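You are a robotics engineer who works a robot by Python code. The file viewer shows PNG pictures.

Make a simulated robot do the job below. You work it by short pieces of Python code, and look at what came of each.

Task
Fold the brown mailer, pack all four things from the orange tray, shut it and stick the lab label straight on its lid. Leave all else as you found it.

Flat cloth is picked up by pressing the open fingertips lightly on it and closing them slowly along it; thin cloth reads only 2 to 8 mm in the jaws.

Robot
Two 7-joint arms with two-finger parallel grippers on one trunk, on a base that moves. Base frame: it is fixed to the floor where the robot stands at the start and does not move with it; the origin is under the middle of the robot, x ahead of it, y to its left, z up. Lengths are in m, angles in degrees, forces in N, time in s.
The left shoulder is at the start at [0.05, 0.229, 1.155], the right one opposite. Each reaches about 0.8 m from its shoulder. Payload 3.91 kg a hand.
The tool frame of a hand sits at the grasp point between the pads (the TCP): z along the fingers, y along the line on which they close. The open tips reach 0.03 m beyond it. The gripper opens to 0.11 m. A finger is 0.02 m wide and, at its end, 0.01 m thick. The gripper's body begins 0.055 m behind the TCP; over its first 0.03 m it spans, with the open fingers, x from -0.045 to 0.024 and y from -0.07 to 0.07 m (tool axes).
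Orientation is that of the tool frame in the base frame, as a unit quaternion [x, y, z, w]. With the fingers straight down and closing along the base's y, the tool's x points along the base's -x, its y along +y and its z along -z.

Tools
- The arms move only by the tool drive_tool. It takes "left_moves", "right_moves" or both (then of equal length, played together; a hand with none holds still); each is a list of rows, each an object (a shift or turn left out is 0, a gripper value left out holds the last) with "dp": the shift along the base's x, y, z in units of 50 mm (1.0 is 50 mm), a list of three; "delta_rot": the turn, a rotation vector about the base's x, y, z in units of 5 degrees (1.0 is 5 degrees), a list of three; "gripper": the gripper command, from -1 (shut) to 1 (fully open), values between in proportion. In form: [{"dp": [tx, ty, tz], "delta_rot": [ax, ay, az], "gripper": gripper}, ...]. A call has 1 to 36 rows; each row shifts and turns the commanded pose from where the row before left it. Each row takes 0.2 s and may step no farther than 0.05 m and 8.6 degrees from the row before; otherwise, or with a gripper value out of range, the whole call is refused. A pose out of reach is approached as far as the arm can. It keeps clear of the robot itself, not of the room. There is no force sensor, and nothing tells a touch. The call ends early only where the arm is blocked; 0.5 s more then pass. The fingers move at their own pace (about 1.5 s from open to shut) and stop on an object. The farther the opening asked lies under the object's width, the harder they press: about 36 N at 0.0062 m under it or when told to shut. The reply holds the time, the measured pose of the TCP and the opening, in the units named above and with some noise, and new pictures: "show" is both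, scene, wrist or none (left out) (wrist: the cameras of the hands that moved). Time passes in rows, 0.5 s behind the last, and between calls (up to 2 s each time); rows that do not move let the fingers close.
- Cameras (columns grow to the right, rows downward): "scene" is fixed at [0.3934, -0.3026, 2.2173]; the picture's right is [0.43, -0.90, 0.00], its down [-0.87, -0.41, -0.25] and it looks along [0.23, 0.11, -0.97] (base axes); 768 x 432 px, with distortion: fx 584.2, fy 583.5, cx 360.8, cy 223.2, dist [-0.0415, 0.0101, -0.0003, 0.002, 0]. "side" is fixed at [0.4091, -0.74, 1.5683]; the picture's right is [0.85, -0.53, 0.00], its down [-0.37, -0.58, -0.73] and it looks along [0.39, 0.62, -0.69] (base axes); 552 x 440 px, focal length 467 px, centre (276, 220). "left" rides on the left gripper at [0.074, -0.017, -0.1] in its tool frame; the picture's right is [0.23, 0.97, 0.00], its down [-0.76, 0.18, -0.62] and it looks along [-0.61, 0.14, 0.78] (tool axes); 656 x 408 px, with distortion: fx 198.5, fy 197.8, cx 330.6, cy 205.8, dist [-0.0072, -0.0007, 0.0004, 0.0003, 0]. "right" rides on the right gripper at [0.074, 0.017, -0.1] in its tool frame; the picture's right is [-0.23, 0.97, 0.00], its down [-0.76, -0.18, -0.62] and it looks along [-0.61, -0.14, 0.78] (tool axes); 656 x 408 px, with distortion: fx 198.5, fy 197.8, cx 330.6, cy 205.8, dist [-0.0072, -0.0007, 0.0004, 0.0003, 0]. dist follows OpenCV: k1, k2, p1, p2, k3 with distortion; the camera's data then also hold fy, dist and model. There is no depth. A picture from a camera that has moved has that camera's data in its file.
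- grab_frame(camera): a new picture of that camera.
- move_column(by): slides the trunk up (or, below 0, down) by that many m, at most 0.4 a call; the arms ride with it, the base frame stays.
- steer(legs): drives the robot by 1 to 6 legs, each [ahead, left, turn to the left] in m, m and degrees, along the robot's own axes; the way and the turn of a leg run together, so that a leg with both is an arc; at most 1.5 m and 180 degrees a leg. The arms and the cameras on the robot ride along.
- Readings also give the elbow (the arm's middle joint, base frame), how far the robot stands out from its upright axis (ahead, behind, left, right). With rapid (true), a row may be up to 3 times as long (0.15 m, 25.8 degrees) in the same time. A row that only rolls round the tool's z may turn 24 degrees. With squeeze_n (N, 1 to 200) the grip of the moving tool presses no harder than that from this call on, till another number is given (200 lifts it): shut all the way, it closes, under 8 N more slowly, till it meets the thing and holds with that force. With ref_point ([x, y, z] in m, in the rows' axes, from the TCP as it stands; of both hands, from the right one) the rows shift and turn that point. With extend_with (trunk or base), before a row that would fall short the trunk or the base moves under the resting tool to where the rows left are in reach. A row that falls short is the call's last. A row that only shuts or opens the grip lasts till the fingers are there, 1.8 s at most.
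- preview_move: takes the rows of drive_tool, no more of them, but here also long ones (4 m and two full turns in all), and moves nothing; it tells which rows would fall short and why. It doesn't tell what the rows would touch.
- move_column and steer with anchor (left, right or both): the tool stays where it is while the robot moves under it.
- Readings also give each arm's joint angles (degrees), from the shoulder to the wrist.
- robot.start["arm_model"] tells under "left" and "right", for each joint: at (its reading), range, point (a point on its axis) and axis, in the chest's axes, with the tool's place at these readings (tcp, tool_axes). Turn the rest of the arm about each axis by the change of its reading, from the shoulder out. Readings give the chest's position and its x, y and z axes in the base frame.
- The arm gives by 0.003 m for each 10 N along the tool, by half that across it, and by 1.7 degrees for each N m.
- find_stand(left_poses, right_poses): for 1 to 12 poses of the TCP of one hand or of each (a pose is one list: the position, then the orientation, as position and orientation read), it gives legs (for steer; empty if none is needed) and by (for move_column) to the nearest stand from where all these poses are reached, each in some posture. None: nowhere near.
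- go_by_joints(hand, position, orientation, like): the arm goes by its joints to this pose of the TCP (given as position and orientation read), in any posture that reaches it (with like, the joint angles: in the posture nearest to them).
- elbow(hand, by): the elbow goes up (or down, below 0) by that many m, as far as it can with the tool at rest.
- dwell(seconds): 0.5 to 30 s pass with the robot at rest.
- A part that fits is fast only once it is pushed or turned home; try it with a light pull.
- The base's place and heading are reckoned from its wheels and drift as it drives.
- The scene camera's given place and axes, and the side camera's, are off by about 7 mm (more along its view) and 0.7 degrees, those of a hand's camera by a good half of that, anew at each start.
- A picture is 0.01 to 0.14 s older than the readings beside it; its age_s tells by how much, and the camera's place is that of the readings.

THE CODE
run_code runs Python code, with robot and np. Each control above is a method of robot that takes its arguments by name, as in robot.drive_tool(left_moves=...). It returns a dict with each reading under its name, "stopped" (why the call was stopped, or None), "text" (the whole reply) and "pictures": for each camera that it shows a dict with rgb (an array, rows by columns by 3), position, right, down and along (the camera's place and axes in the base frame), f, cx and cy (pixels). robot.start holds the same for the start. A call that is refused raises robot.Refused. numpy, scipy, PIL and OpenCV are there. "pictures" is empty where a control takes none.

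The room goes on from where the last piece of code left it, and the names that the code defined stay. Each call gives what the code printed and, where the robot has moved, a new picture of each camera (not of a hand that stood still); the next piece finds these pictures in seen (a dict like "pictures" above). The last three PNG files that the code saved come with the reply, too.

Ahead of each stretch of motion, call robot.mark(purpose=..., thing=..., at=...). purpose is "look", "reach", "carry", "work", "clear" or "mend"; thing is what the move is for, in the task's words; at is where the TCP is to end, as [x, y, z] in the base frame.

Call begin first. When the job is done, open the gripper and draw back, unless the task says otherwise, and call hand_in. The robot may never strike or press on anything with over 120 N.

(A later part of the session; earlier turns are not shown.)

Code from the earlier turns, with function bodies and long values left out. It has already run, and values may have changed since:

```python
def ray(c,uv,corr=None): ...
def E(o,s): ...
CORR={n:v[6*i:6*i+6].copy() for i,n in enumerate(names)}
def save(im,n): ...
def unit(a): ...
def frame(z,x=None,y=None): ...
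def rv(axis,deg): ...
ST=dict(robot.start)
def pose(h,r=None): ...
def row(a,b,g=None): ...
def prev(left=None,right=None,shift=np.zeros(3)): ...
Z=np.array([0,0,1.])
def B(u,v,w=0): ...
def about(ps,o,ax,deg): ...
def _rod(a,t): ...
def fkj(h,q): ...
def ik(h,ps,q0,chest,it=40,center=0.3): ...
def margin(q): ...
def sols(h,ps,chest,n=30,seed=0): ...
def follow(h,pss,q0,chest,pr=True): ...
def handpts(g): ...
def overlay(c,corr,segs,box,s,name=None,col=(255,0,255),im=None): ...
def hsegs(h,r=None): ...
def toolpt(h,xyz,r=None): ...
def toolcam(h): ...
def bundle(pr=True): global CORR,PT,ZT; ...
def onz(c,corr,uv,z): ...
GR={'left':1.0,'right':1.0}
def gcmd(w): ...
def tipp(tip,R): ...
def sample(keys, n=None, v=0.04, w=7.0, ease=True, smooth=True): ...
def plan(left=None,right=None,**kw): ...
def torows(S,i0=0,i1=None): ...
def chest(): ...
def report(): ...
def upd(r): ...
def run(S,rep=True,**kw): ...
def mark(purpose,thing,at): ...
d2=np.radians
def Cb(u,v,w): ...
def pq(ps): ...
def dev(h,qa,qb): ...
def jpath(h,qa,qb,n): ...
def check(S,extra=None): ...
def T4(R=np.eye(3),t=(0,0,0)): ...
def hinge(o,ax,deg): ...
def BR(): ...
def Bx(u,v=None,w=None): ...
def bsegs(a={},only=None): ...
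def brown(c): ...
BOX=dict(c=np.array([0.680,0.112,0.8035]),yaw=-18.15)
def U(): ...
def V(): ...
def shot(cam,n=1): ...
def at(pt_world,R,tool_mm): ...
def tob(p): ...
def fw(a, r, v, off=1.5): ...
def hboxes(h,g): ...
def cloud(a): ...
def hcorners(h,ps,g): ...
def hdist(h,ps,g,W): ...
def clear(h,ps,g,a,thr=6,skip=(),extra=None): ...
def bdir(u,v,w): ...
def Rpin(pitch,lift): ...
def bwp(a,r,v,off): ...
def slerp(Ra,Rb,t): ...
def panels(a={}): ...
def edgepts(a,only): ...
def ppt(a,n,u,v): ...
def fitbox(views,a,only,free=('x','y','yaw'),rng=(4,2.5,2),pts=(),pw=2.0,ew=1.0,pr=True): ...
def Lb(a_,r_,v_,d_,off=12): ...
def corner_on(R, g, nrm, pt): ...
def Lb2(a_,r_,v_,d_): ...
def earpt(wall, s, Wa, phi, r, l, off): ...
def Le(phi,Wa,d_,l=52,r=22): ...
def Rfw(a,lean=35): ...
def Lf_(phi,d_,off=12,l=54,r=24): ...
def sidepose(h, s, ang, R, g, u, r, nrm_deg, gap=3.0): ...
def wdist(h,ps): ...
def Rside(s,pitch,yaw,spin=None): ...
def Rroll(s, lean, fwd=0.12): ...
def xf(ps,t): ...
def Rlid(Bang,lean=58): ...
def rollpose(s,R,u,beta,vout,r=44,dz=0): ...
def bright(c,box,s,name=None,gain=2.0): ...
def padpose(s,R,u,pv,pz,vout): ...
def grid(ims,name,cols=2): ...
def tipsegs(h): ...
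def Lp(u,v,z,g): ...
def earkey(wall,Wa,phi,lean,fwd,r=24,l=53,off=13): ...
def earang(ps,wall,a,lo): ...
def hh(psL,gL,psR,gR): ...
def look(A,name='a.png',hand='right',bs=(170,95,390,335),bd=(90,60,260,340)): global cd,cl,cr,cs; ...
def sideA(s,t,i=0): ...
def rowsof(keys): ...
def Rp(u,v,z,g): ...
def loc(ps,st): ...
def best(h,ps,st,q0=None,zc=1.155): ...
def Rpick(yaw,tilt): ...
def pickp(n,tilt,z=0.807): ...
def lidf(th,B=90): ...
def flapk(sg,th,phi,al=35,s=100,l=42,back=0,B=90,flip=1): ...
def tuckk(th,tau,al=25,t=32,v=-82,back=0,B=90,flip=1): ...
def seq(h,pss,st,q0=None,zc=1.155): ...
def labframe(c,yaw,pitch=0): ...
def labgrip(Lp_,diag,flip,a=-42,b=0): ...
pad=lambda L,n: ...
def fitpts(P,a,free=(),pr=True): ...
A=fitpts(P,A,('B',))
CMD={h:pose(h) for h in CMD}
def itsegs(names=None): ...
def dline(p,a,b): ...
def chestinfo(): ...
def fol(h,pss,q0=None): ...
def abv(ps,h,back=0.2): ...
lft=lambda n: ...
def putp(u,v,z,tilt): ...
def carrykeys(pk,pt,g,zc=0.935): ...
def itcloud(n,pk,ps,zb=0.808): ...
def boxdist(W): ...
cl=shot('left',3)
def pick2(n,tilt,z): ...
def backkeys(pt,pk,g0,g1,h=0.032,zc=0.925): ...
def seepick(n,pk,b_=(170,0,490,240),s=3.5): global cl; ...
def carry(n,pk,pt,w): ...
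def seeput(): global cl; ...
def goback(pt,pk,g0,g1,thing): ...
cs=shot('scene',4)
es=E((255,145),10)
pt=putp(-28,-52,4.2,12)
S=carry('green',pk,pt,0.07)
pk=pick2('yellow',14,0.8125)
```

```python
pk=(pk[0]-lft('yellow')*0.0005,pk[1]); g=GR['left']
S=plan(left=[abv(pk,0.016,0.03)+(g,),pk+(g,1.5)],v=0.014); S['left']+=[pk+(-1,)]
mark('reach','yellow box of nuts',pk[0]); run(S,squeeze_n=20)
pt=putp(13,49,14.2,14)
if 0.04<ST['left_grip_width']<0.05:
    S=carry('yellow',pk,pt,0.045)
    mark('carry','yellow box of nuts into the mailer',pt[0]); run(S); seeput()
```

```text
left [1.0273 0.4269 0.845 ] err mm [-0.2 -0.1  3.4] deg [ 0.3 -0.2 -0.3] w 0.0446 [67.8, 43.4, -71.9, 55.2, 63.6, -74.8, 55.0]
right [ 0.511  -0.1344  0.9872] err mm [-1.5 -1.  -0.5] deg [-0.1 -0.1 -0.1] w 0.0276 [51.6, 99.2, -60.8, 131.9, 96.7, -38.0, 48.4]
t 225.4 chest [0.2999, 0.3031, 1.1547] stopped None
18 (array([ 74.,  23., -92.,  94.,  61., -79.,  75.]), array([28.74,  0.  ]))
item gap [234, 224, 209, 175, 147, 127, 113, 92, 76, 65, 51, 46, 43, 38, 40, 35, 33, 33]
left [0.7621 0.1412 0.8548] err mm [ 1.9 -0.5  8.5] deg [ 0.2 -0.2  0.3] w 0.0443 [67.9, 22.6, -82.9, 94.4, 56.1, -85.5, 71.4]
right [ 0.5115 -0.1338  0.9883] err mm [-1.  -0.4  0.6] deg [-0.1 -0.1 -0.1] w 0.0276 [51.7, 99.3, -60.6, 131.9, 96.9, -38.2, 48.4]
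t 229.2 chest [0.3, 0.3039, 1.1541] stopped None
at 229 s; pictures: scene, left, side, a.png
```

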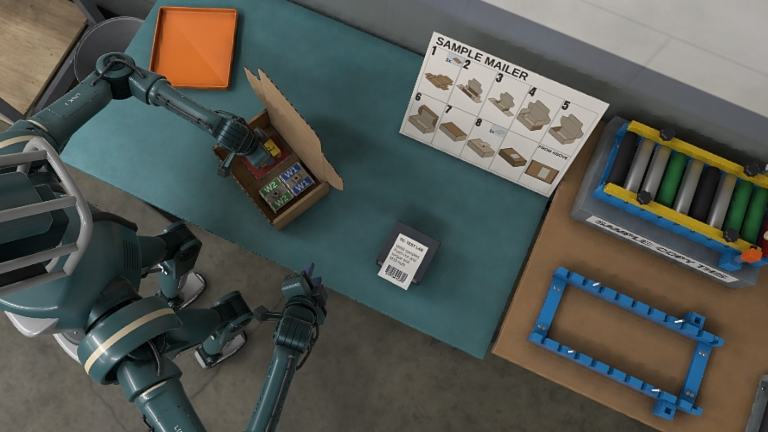

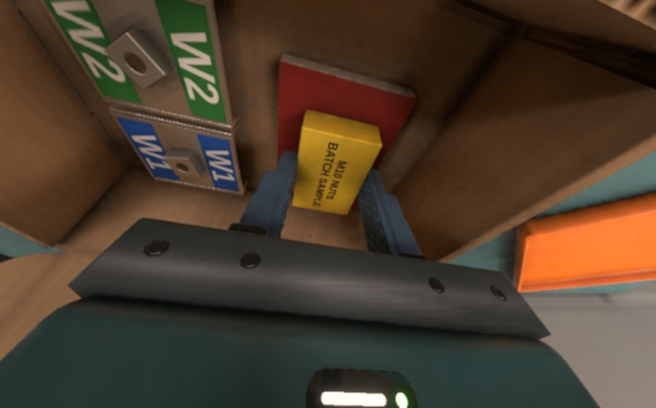

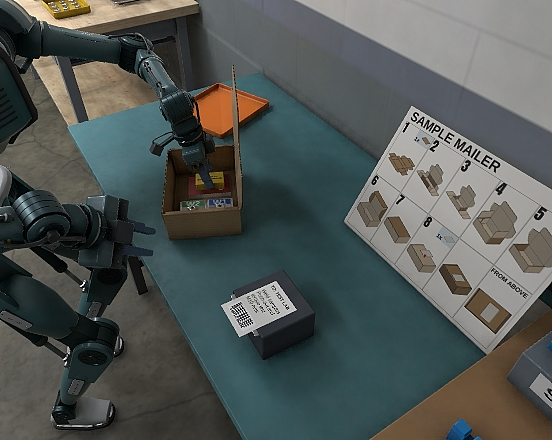

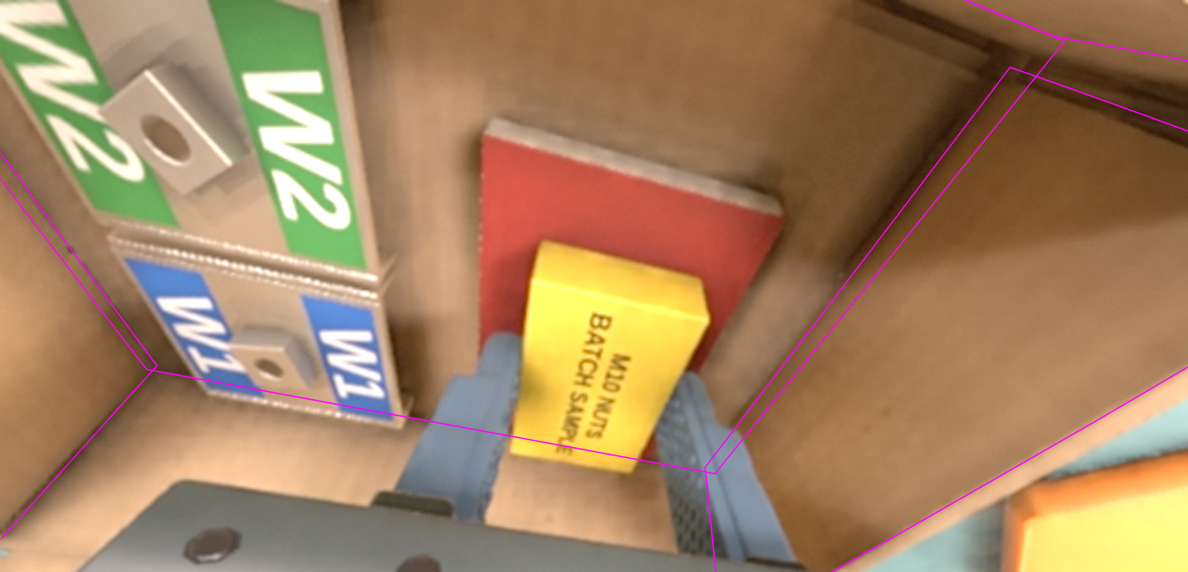

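```python
cr=shot('right',6); cs=shot('scene',4); cd=shot('side',4)
br=(330,0,656,200); save(overlay(cr,CORR['right'],bsegs(A,['sR','B','lid','tuck','fR','fL']),br,4,im=bright(cr,br,4,gain=1.6)),'b.png')
Bq=87.6
def gk(ps,w): return ps+(gcmd(w/1000) if w>0 else -1,)
pre=tuckk(-0,0,back=55,B=Bq)
def lidth(B): return 0
p,R_=CMD['right']; tipR=p+0.03*R_[:,2]
KR=[gk(tipp(Bx(0,-260,250),slerp(R_,pre[1],0.5)),26),gk(tuckk(0,0,back=95,B=Bq),24),gk(pre,24)]
SR=plan(right=KR,v=0.035,w=7.5); print(len(SR['right']),fol('right',SR['right']))
q=fol('right',SR['right'])[0]
T=[tuckk(0,ta,B=Bq) for ta in(0,20,40,60,80,95,108)]; q,w_=fol('right',T,q); print(q,w_)
for ta,t_ in zip((0,20,40,60,80,95,108),T): print(ta,clear('right',t_,0.003,dict(A,tuck=ta,B=Bq),thr=14,skip=('tuck',)))
Fk=[(0,0),(0,30),(0,60),(0,92),(20,92),(35,92),(48,92)]
q,w_=fol('right',[tuckk(0,60,back=50,B=Bq),flapk(-1,0,0,back=60,B=Bq)]+[flapk(-1,*k,B=Bq) for k in Fk],q); print(q,w_)
for ta in(35,60,80):
    for th,ph in Fk[2:]: print(ta,th,ph,clear('right',flapk(-1,th,ph,B=Bq),0.003,dict(A,tuck=ta,B=Bq,lid=th,fR=ph,fL=ph),thr=14,skip=('fR',)),hh(flapk(1,th,ph,B=Bq),0.003,flapk(-1,th,ph,B=Bq),0.003))
```

```text
19 (array([ 70.,  34., -42.,  65., 118., -87., 120.]), array([13.551,  0.   ]))
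[ 21.  18.  -8.  98. 101. -56.  13.] [33.772  0.   ]
0 []
20 []
40 []
60 []
80 []
95 []
108 []
[ 33.  37. -78. 127. -40. -85.  84.] [12.31  0.  ]
35 0 60 [] ('body', 196)
35 0 92 [] ('body', 100)
35 20 92 [] ('body', 100)
35 35 92 [] ('body', 100)
35 48 92 [] ('body', 100)
60 0 60 [] ('body', 196)
60 0 92 ['body/tuck 12', 'conn/tuck 10'] ('body', 100)
60 20 92 ['body/tuck 12', 'conn/tuck 11'] ('body', 100)
60 35 92 ['body/tuck 12', 'conn/tuck 11'] ('body', 100)
60 48 92 ['body/tuck 12', 'conn/tuck 11'] ('body', 100)
80 0 60 [] ('body', 196)
80 0 92 ['finger/tuck 5', 'body/tuck 9'] ('body', 100)
80 20 92 ['finger/tuck 6', 'body/tuck 9'] ('body', 100)
80 35 92 ['finger/tuck 6', 'body/tuck 10'] ('body', 100)
80 48 92 ['finger/tuck 6', 'body/tuck 10'] ('body', 100)
at 229 s; pictures: b.png
```

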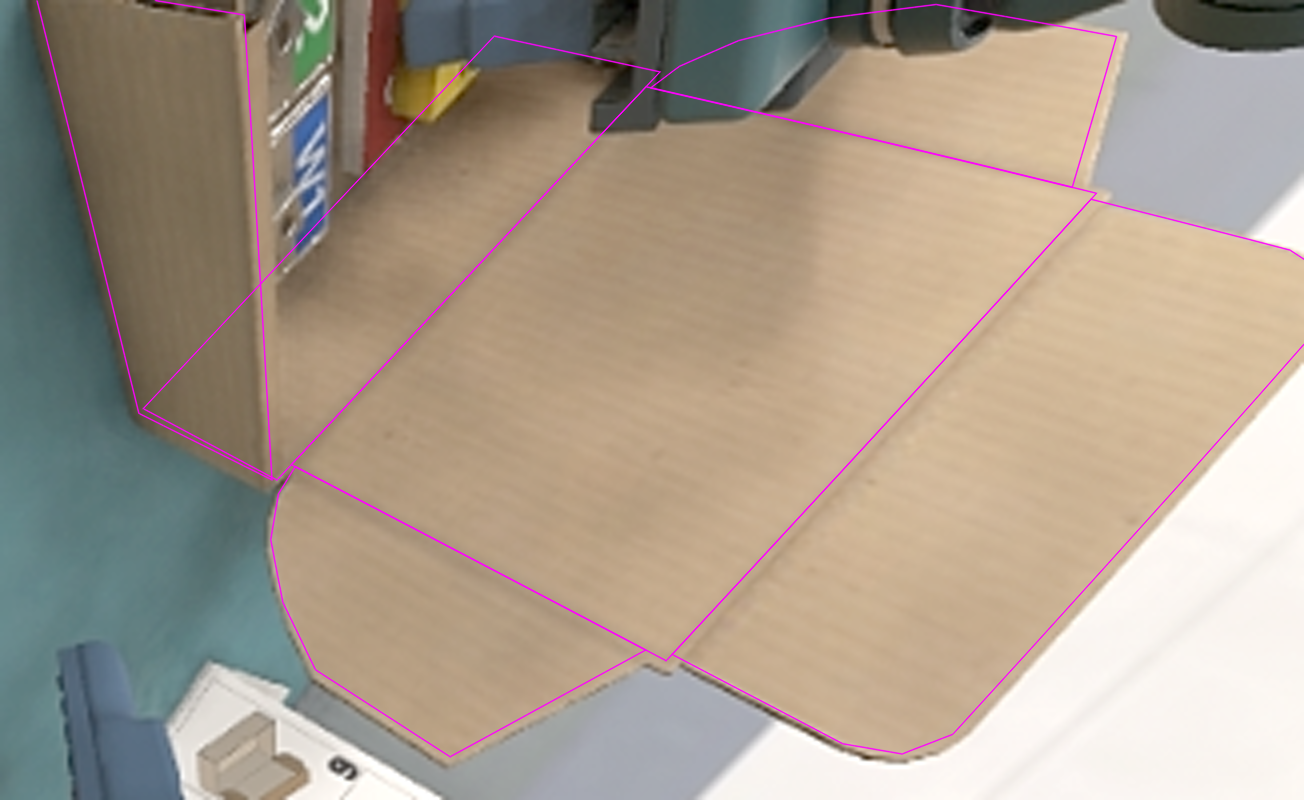

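```python
A['B']=Bq
pL,RL_=CMD['left']; preL=flapk(1,0,0,back=65,B=Bq); g0=gcmd(0.056)
first=[(pL+Z*0.004,RL_,g0),(pL+Z*0.006,RL_,g0)]
KL=[gk(tipp(Bx(8,52,60),RL_),56),gk(tipp(Bx(0,85,135),slerp(RL_,preL[1],0.2)),45),gk(tipp(Bx(30,165,205),slerp(RL_,preL[1],0.65)),30),gk(preL,24)]
n=len(SR['right'])
SL=first+sample([first[-1]]+KL,n=n-2,v=0.035,w=7.5); SR=plan(right=KR,n=len(SL)); print(len(SL),len(SR['right']),fol('left',SL))
S={'left':SL,'right':SR['right']}
for a_,b_ in zip(S['left'],S['right']):
    c_=clear('left',a_[:2],(a_[2]+1)*0.055,A,thr=14,skip=('base',))+clear('right',b_[:2],0.028,A,thr=14)
    if c_: print(tob(a_[0]+0.03*a_[1][:,2]).round(),c_)
print(fol('left',[flapk(1,*k,B=Bq) for k in Fk],fol('left',SL)[0]))
```

```text
19 19 (array([ 85.,  40., -69.,  64., 112., -91., -62.]), array([23.738,  0.   ]))
(array([ 32.,  38., -78., 128., -40., -84.,  85.]), array([11.52,  0.  ]))
at 229 s; pictures: none, as the robot has not moved
```

```python
mark('reach','mailer: lid tuck and left lid flap',SR['right'][-1][0]); run(S,squeeze_n=200)
def look2(A,bl=(130,0,530,260),br=(130,0,530,260),only=None,s=2.4,name='b.png'):
    global cl,cr
    cl=shot('left',4); cr=shot('right',4)
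    grid([overlay(cl,CORR['left'],bsegs(A,only),bl,s,im=bright(cl,bl,s,gain=1.8)),overlay(cr,CORR['right'],bsegs(A,only),br,s,im=bright(cr,br,s,gain=1.8))],name)
LID=['B','lid','tuck','fL','fR','tL','tR','F']
look(A,bs=(190,45,410,285),bd=(130,40,300,320)); look2(A,only=LID)
```

```text
left [0.907  0.2496 1.0569] err mm [0.4 1.1 0.8] deg [-0.2  0.1 -0.1] w 0.0246 [79.6, 37.9, -57.8, 64.2, 104.1, -96.0, -61.0]
right [ 0.7494 -0.083   1.1048] err mm [-0.3  0.9  1.6] deg [ 0.1 -0.1  0. ] w 0.0239 [74.4, 37.8, -53.8, 65.1, 127.1, -81.6, 116.7]
t 234.4 chest [0.3004, 0.3027, 1.1564] stopped None
at 234 s; pictures: scene, right, left, side, a.png, b.png
```

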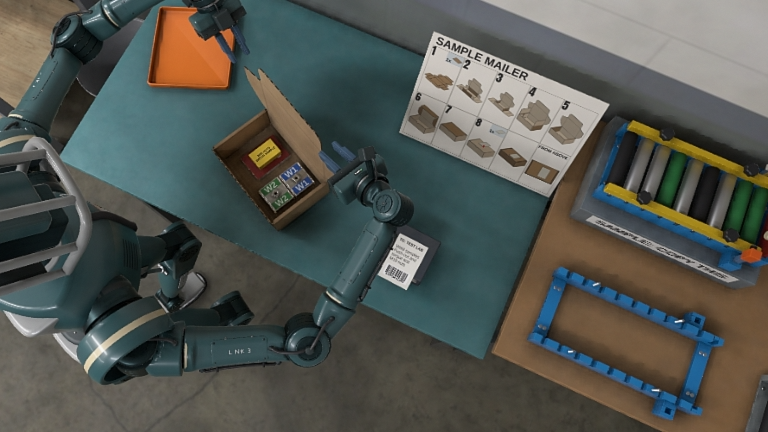

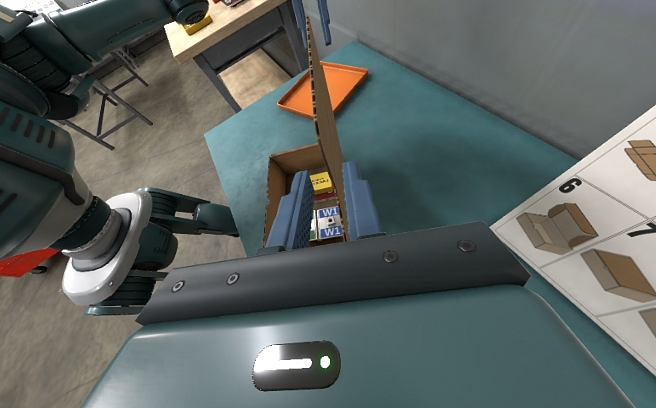

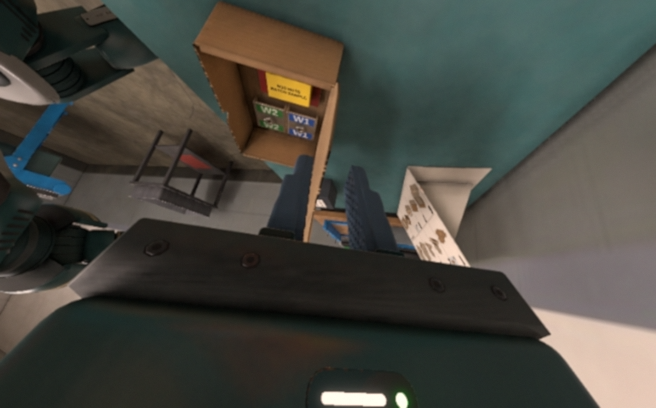

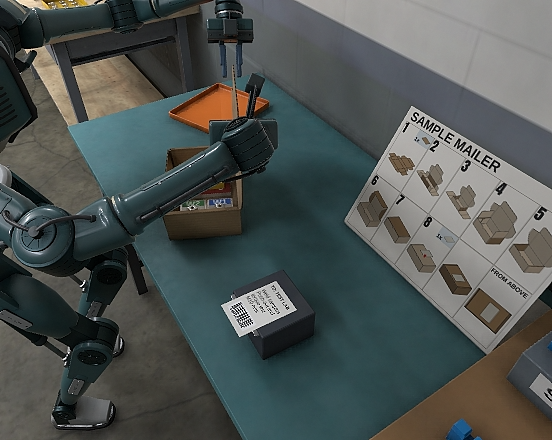

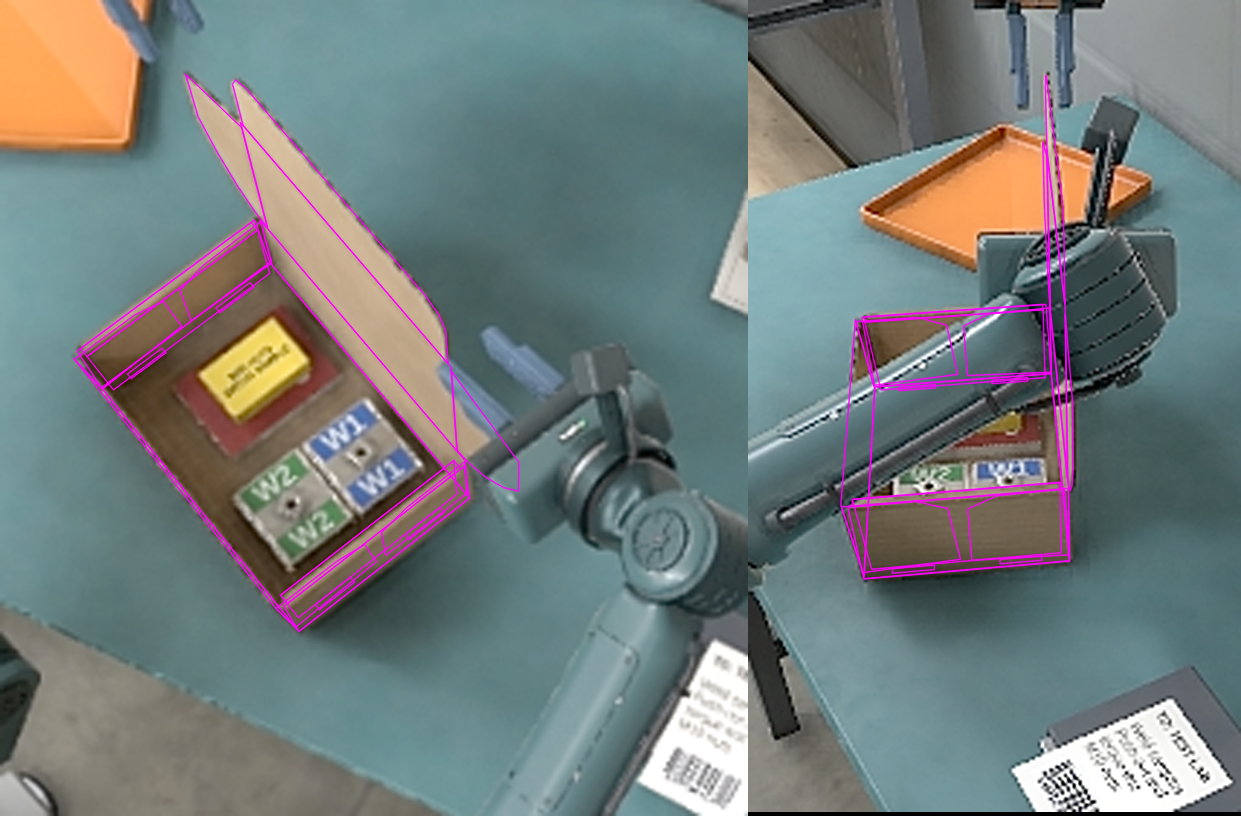

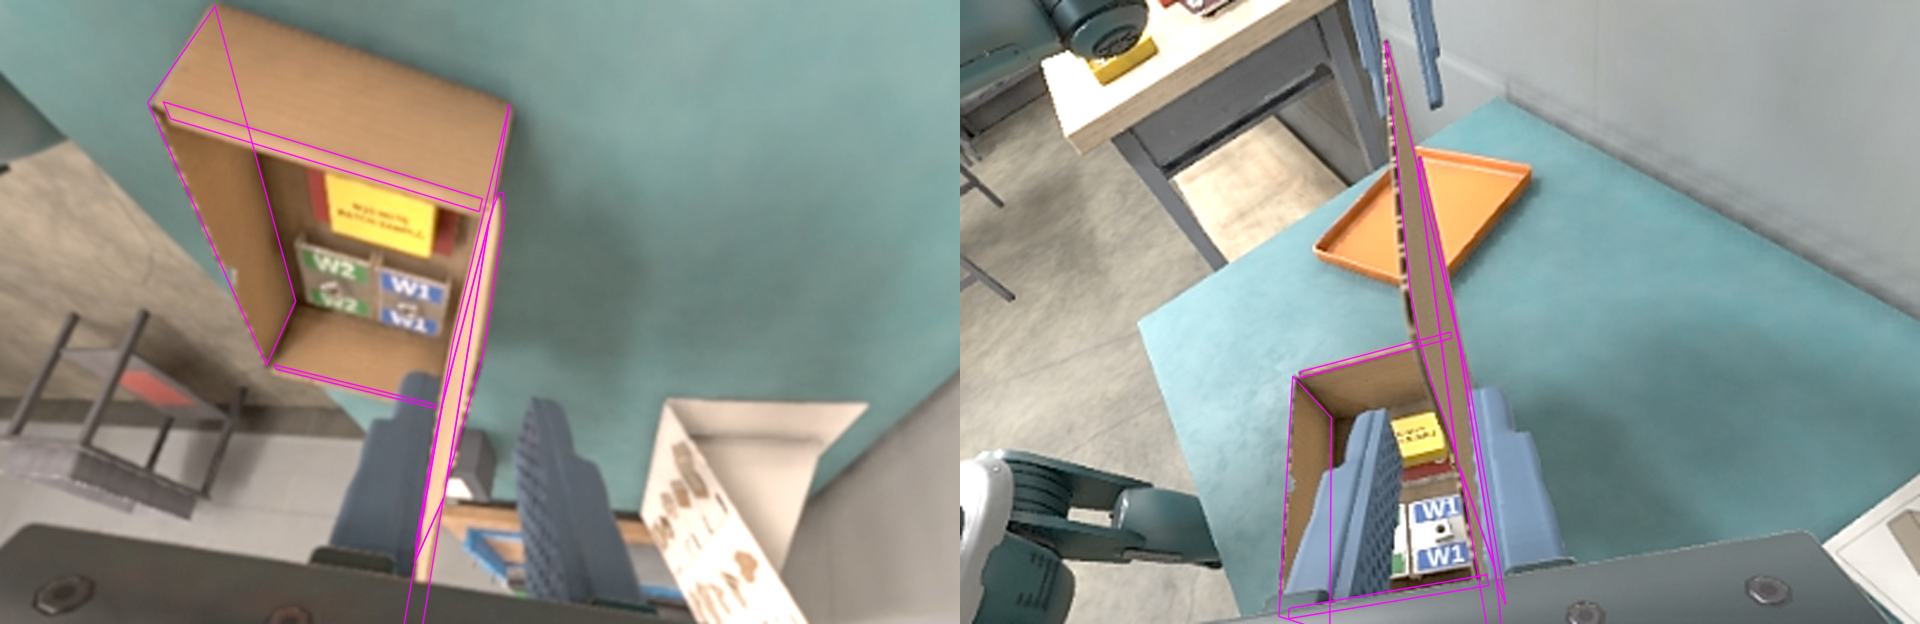

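```python
def tuckk(th,tau,al=25,t=31,v=-80,back=0,B=90,flip=1,Ls=159):
    o,es_,n=lidf(th,B); d=np.cos(d2(tau))*es_+np.sin(d2(tau))*n; vv=np.array([0,-1.,0])
    ax=np.cos(d2(al))*vv+np.sin(d2(al))*d; x=flip*(-np.sin(d2(al))*vv+np.cos(d2(al))*d)
    return tipp(Bx(o+es_*Ls+d*t+np.array([0,v,0])+ax*back),frame(-BR()@ax,x=BR()@x))
k0=tuckk(0,0,B=Bq)
S=plan(right=[gk(tuckk(0,0,back=25,B=Bq),24),gk(k0,16)],v=0.02); S['right']+=[k0+(-1,)]
mark('reach','mailer: lid tuck',k0[0]); run(S)
S=plan(right=[gk(tuckk(0,ta,B=Bq),0)+((1.6,) if ta<=20 else ()) for ta in(20,40,60,80,95,110)],w=8); print(len(S['right']))
if ST['right_grip_width']>0.0012:
    mark('work','mailer: fold the lid tuck',S['right'][-1][0]); run(S)
A2=dict(A,tuck=110); look(A2,bs=(190,45,410,285),bd=(130,40,300,320)); look2(A2,only=LID)
```

```text
left [0.9069 0.2495 1.057 ] err mm [0.3 1.  0.9] deg [-0.2  0.1 -0.1] w 0.0246 [79.6, 37.9, -57.8, 64.1, 104.1, -96.0, -61.0]
right [ 0.769  -0.0368  1.0811] err mm [-2.3 -0.1  0.2] deg [ 0.2 -0.  -0.1] w 0.0022 [72.9, 34.4, -57.1, 68.5, 125.7, -74.4, 118.3]
t 236.2 chest [0.3003, 0.3026, 1.1561] stopped None
18
left [0.9068 0.2494 1.057 ] err mm [0.2 0.9 0.9] deg [-0.1  0.1  0.1] w 0.0246 [79.9, 37.8, -57.7, 64.0, 104.2, -96.3, -60.8]
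right [ 0.731  -0.017   1.0247] err mm [-1.1  1.   0.6] deg [0.  0.3 0.2] w 0.0022 [26.0, 31.7, -23.1, 97.4, 119.8, -41.9, 3.5]
t 240.1 chest [0.2999, 0.3038, 1.1547] stopped None
at 240 s; pictures: scene, right, side, a.png, b.png
```

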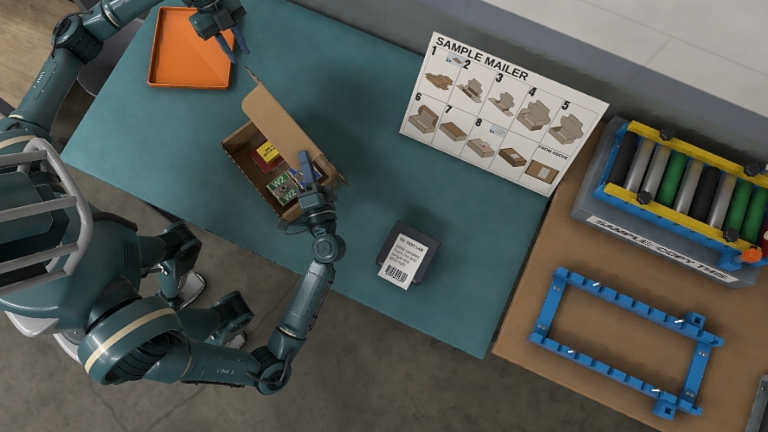

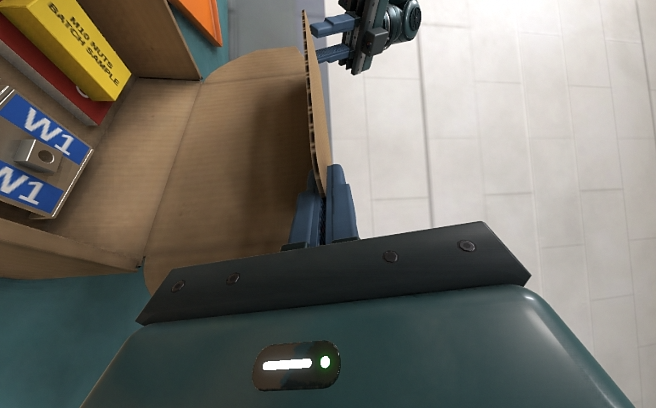

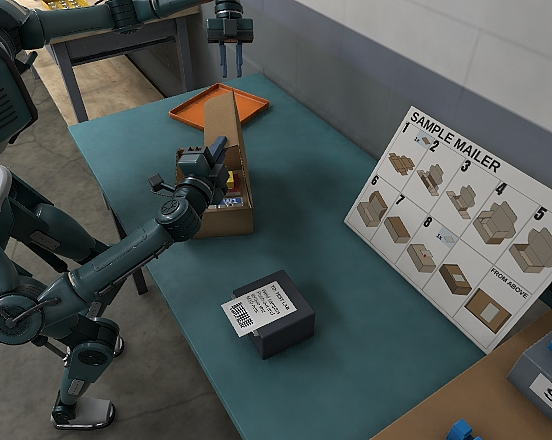

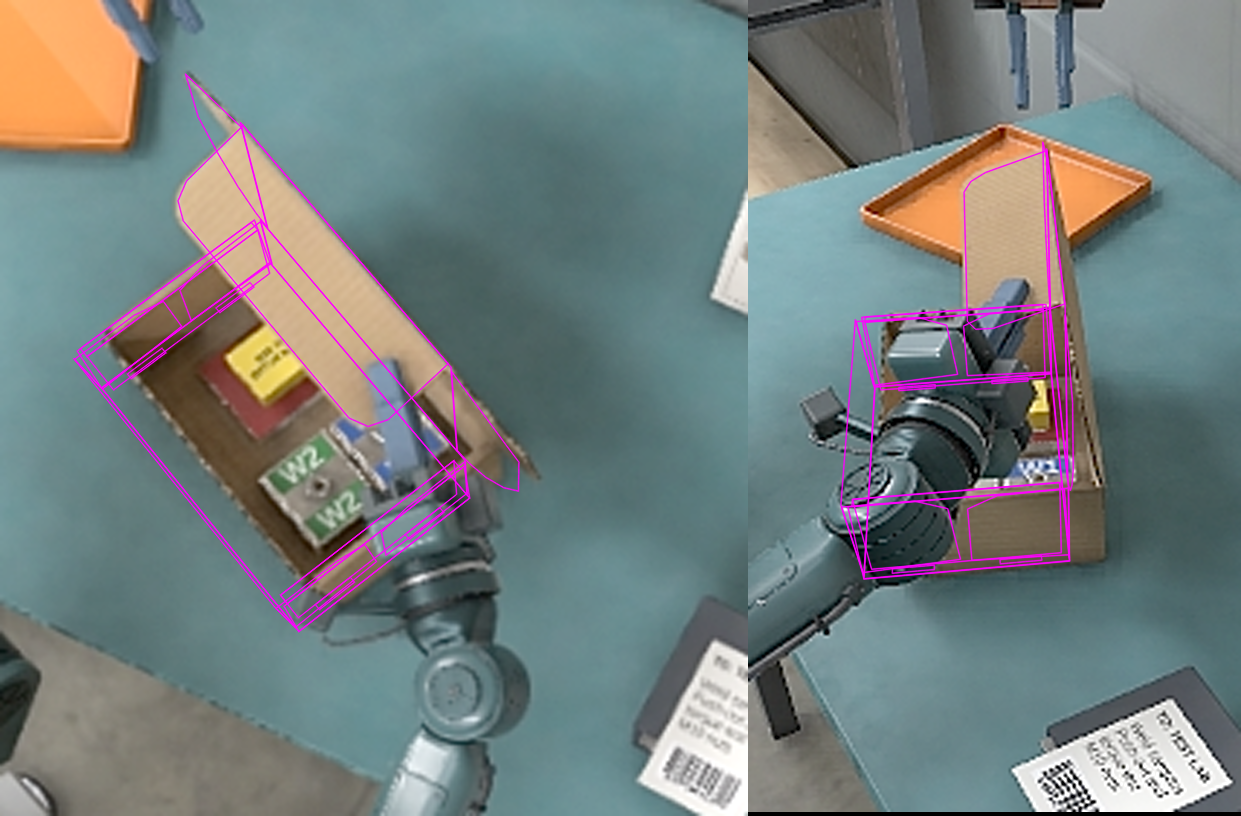

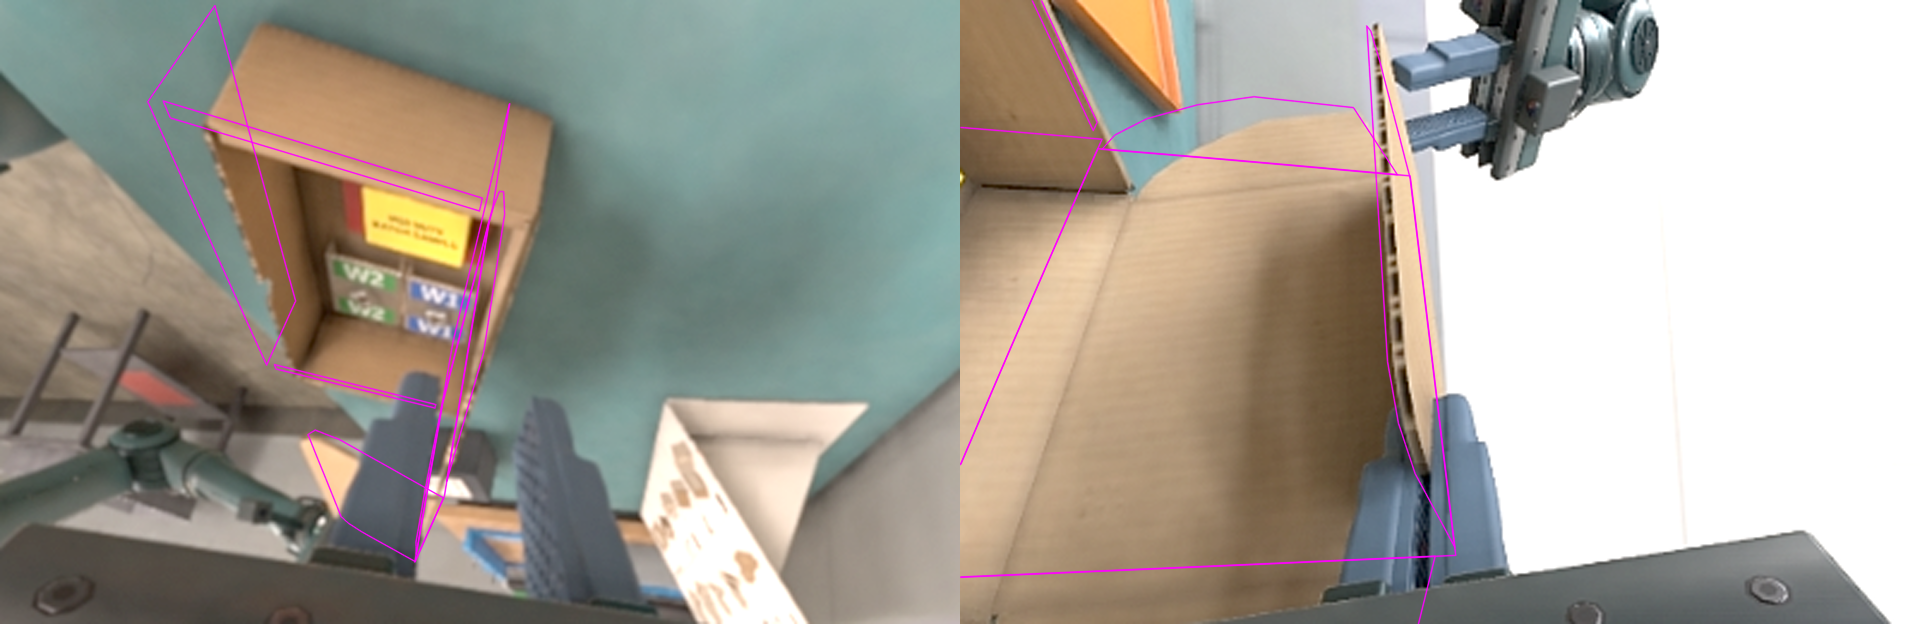

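```python
es=E((190,45),3.4); ed=E((130,40),2.9); e1=E((130,0),2.4)
P=[('side',cd,(82,-125.5,-3),ed(1105-748,558)),('left',cl,(-82,125.5,-3),e1(260,25)),('left',cl,(82,125.5,-3),e1(553,122)),('left',cl,('F',-158,121),e1(207,127)),('left',cl,('F',-158,-121),e1(292,370)),
   ('scene',cs,('F',-158,121),es(108,338)),('scene',cs,('fR',227,-181),es(540,478)),('scene',cs,('lid',315,112),es(242,124))]
A2=fitpts(P,dict(A,tuck=102,lid=8),('lid',))
A=dict(A,tuck=45,lid=2)
preR=flapk(-1,2,0,back=65,B=Bq); preL=flapk(1,2,0,back=65,B=Bq)
p,R_=CMD['right']
first=[(p,R_,gcmd(0.016)),(p,R_,gcmd(0.03))]
KR=[gk((p-0.05*R_[:,2],R_),30),gk(tipp(Bx(50,-175,238),slerp(R_,preR[1],0.45)),28),gk(preR,24)]
SR=first+sample([first[-1]]+KR,v=0.025,w=7.5); SL=plan(left=[gk(preL,24)],n=6)['left']; SL=[CMD['left']+(GR['left'],)]*(len(SR)-6)+SL
print(len(SR),fol('right',SR))
for b_ in SR:
    c_=clear('right',b_[:2],0.028,A,thr=14)+clear('right',b_[:2],0.028,dict(A,lid=8,tuck=100),thr=10)
    if c_: print(tob(b_[0]+0.03*b_[1][:,2]).round(),c_)
```

```text
{'c': array([0.75455056, 0.08419716, 0.803     ]), 'yaw': np.float64(-25.43807878229879)} {'lid': np.float64(8.8)} [3.  2.7 2.6 1.  2.3 1.7 1.6 1.7]
23 (array([ 86.,  36., -68.,  58., 109., -92., -66.]), array([21.146,  0.   ]))
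at 240 s; pictures: none, as the robot has not moved
```

```python
S={'left':SL,'right':SR}
mark('reach','mailer: lid side flaps',SR[-1][0]); run(S)
look(A,bs=(190,45,410,285),bd=(130,40,300,320)); look2(A,only=LID+['sL','sR'])
```

```text
left [0.9201 0.2359 1.0574] err mm [-1.2  0.1  1.2] deg [-0.2  0.2  0.2] w 0.0246 [80.9, 34.9, -57.8, 59.3, 102.3, -95.1, -63.5]
right [ 0.7412 -0.141   1.0563] err mm [-1.  -0.2  0.1] deg [-0.   0.2 -0. ] w 0.0232 [75.3, 30.0, -42.7, 57.8, 90.1, -102.4, -64.1]
t 245.8 chest [0.3005, 0.3024, 1.1552] stopped None
at 246 s; pictures: scene, right, left, side, a.png, b.png
```

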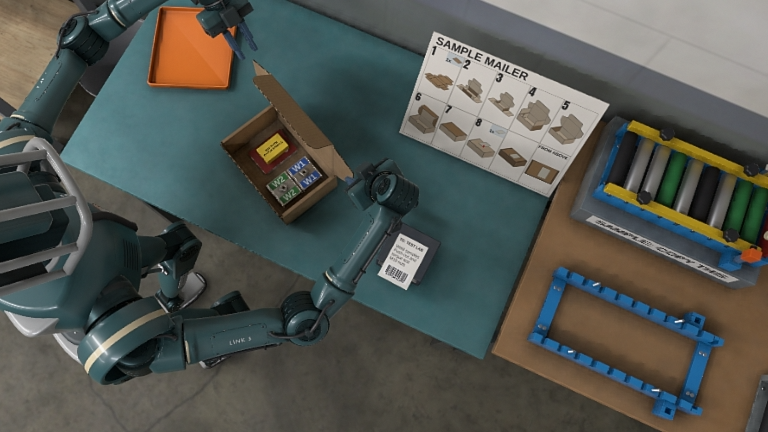

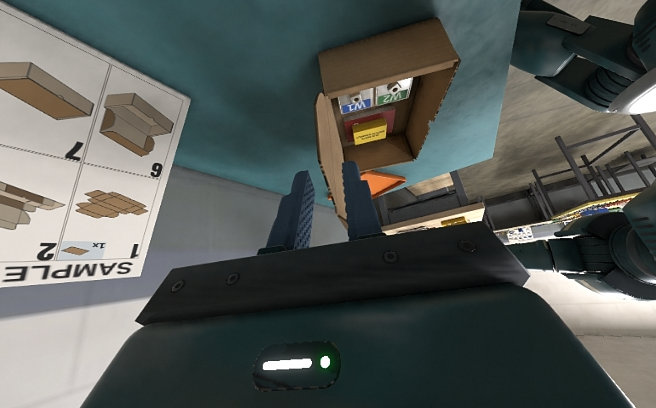

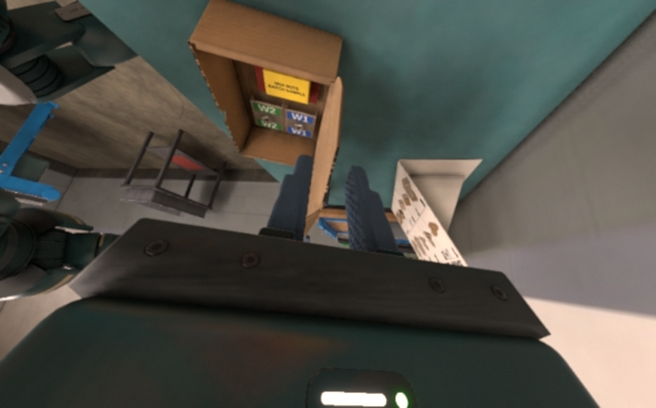

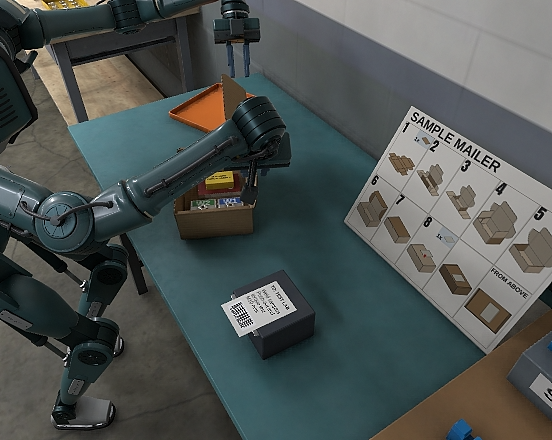

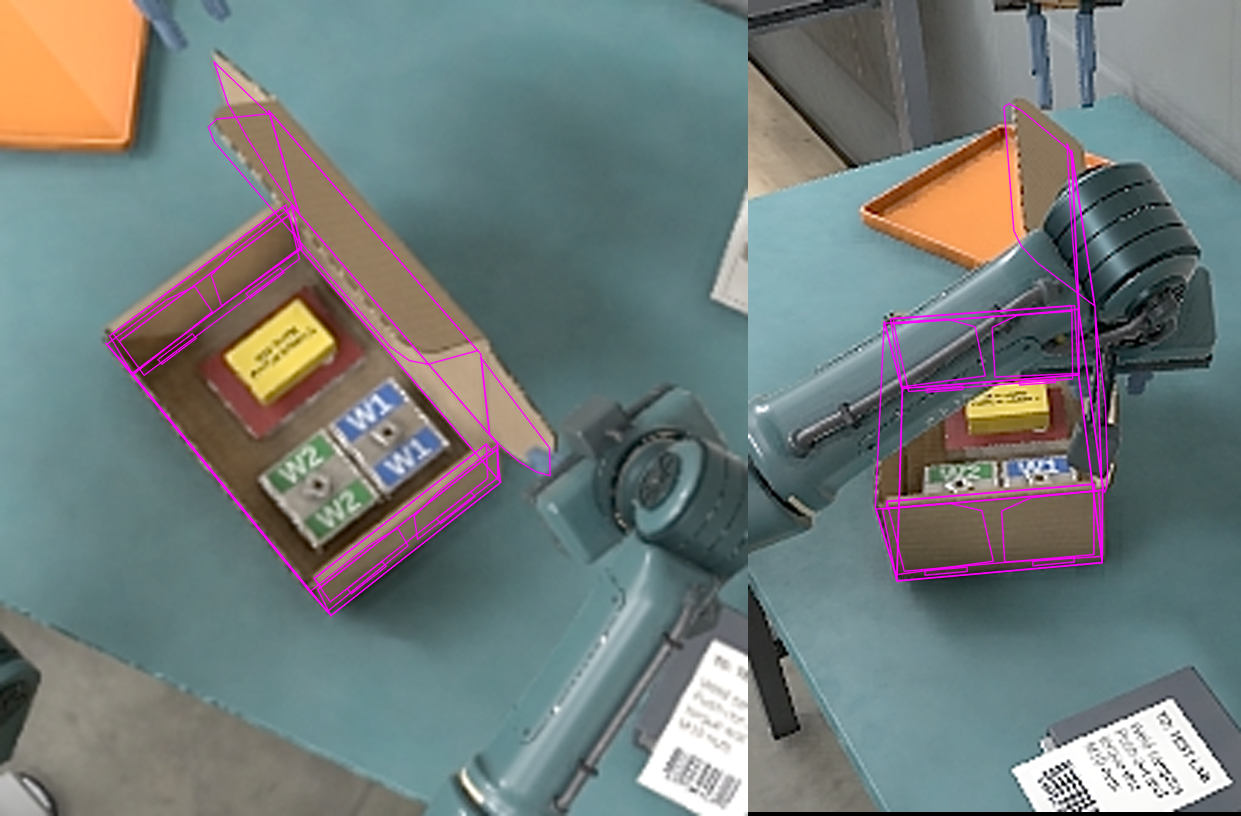

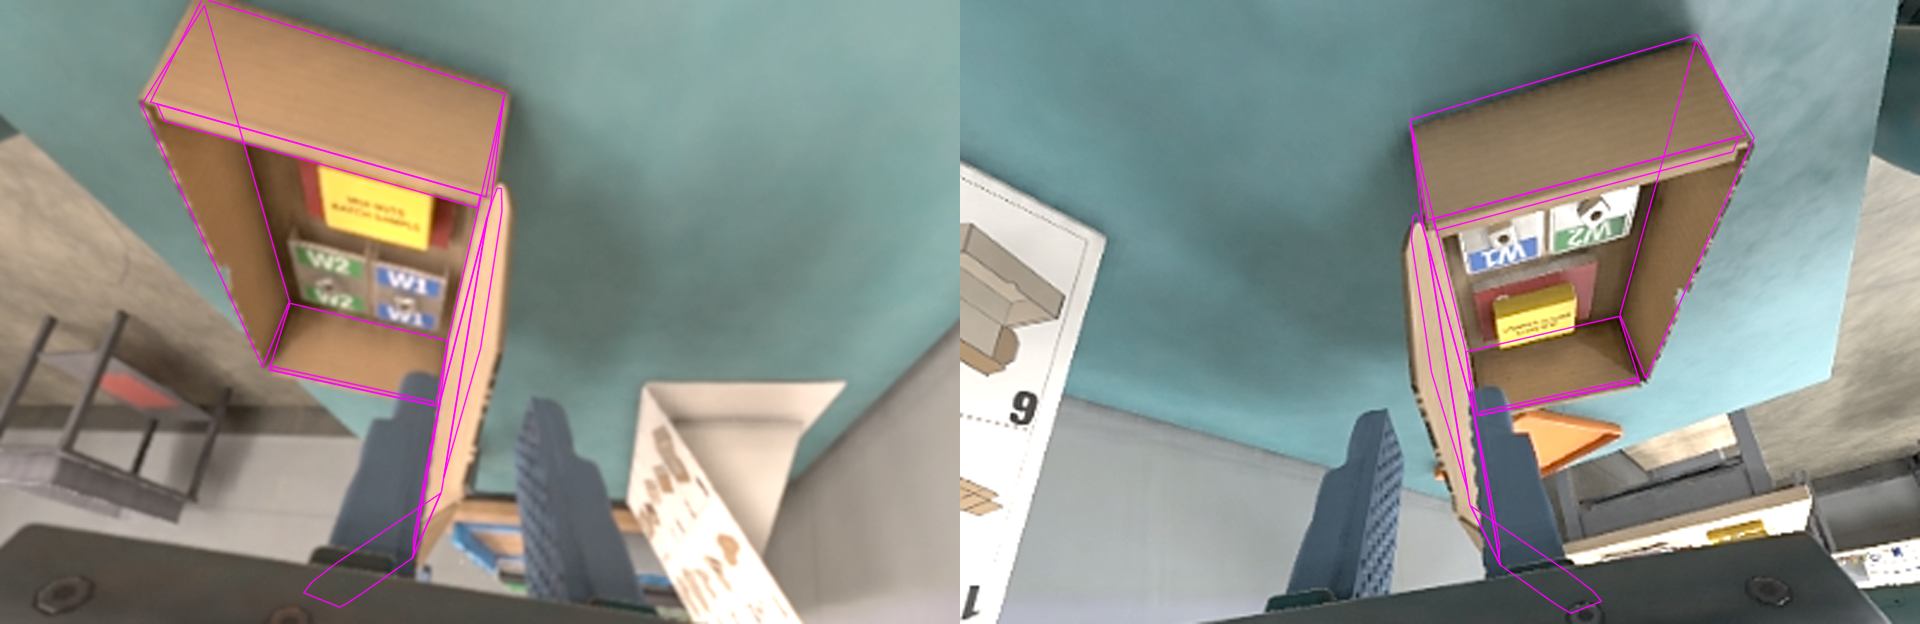

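```python
PH=[('left',cl,(82,125.5,-3),e1(510,95)),('left',cl,('F',-158,121),e1(145,103)),('left',cl,('F',-158,-121),e1(263,368)),('left',cl,('fL',285,181),e1(466,495)),('left',cl,('fL',227,181),e1(497,358)),
    ('right',cr,(82,-125.5,-3),e1(450,122)),('right',cr,(-82,-125.5,-3),e1(738,37)),('right',cr,('F',-158,-121),e1(792,145)),('right',cr,('F',-158,121),e1(686,380)),('right',cr,('fR',285,-181),e1(494,512)),('right',cr,('fR',227,-181),e1(453,388))]
PF=[('side',cd,(82,-125.5,-3),ed(1105-748,558)),('side',cd,(-82,-125.5,-3),ed(898-748,576)),('scene',cs,('F',-158,121),es(106,336)),('scene',cs,(-82,-125.5,-3),es(330,612)),('scene',cs,('fL',285,181),es(217,50)),('scene',cs,('lid',315,112),es(276,100))]
print('fixed'); fitpts(PF,A,('lid',))
print('left'); fitpts(PH[:5],A,('lid',)); print('right'); fitpts(PH[5:],A,('lid',))
print('hands'); A=fitpts(PH,A,('lid',))
for nm,c,uv in(('left',cl,e1(466,495)),('right',cr,e1(494,512))):
    o,d=ray(c,uv,CORR[nm]); 
    for zz in(0.803+0.200,0.803+0.205): print(nm,tob(o+d*(zz-o[2])/d[2]).round(1))
look2(A,bl=(230,0,400,250),br=(270,0,480,250),only=LID+['sL','sR'],s=4)
```

```text
fixed
{'c': array([0.75928726, 0.08841318, 0.803     ]), 'yaw': np.float64(-25.656882043275147)} {'lid': np.float64(0.0)} [1.2 1.2 0.6 0.5 0.3 1. ]
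left
{'c': array([0.72120485, 0.06721076, 0.803     ]), 'yaw': np.float64(-36.04977732076447)} {'lid': np.float64(-0.6)} [29.7 15.5 18.6 33.3 22.3]
right
{'c': array([0.74329877, 0.12170463, 0.803     ]), 'yaw': np.float64(-13.83642627694142)} {'lid': np.float64(-0.6)} [27.3  9.8  8.6 20.6 33.8 25.6]
hands
{'c': array([0.75868912, 0.08190197, 0.803     ]), 'yaw': np.float64(-26.034407798806168)} {'lid': np.float64(1.0)} [ 3.2  4.3  1.4 60.1 58.8  5.   3.8  2.9  2.8 59.7 61.5]
left [105.4   1.2 200. ]
left [103.2  18.  205. ]
right [104.2  24.7 200. ]
right [102.1   6.  205. ]
at 246 s; pictures: b.png
```

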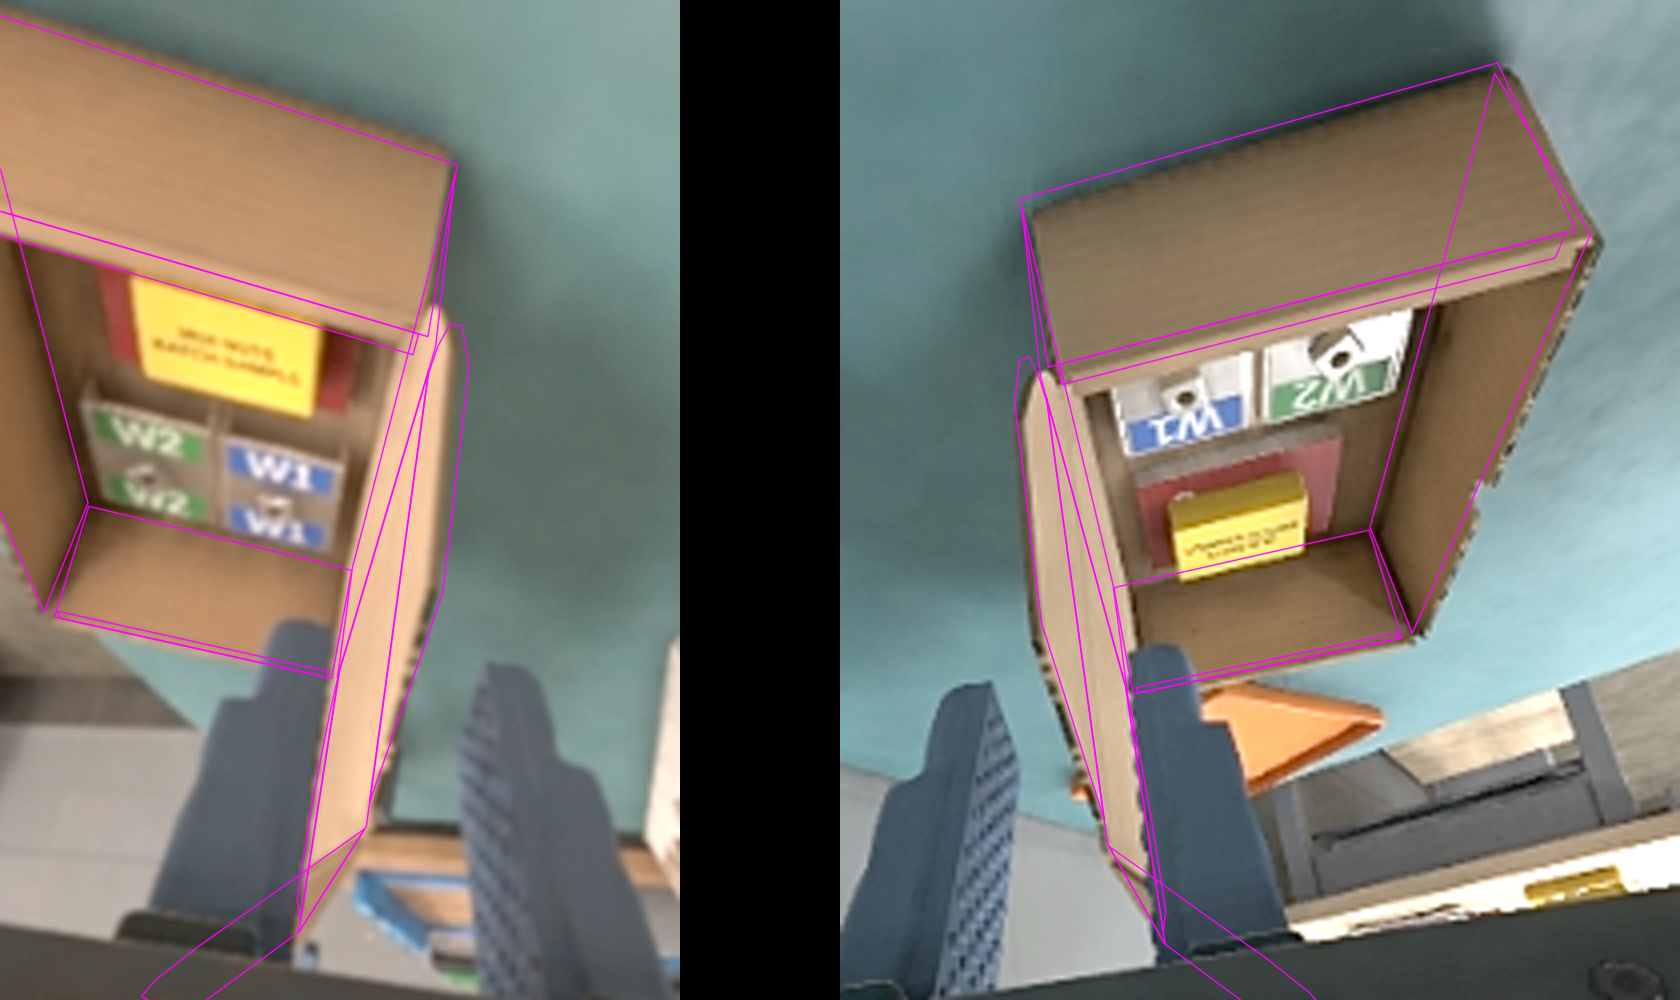

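```python
BOX['c']=np.array([0.7593,0.0884,0.803]); BOX['yaw']=-25.66; A['lid']=0
PH=[('left',cl,(82,125.5,-3),e1(510,95)),('left',cl,('F',-158,121),e1(145,103)),('left',cl,('F',-158,-121),e1(263,368)),('left',cl,('lid',317,112),e1(466,495)),('left',cl,('fL',286,181),e1(495,356)),
    ('right',cr,(82,-125.5,-3),e1(450,122)),('right',cr,(-82,-125.5,-3),e1(738,37)),('right',cr,('F',-158,-121),e1(792,145)),('right',cr,('F',-158,121),e1(686,380)),('right',cr,('lid',317,-112),e1(496,512)),('right',cr,('fR',286,-181),e1(456,388))]
print('left'); fitpts(PH[:5],A,('lid',)); print('right'); fitpts(PH[5:],A,('lid',))
print('hands'); A=fitpts(PH,A,('lid',))
look2(A,bl=(230,0,400,250),br=(270,0,480,250),only=LID+['sL','sR'],s=4)
```

```text
left
{'c': array([0.75487952, 0.0832437 , 0.803     ]), 'yaw': np.float64(-25.573732235046073)} {'lid': np.float64(-0.7)} [2.1 1.6 0.4 3.4 2.4]
right
{'c': array([0.7553942 , 0.08915357, 0.803     ]), 'yaw': np.float64(-25.124873726488623)} {'lid': np.float64(-1.2)} [0.4 0.4 0.3 0.4 0.8 0.9]
hands
{'c': array([0.75638028, 0.08539607, 0.803     ]), 'yaw': np.float64(-25.590883402679072)} {'lid': np.float64(-0.4)} [4.  1.2 0.9 3.  3.3 2.4 2.2 1.3 0.9 0.3 3.1]
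at 246 s; pictures: b.png
```

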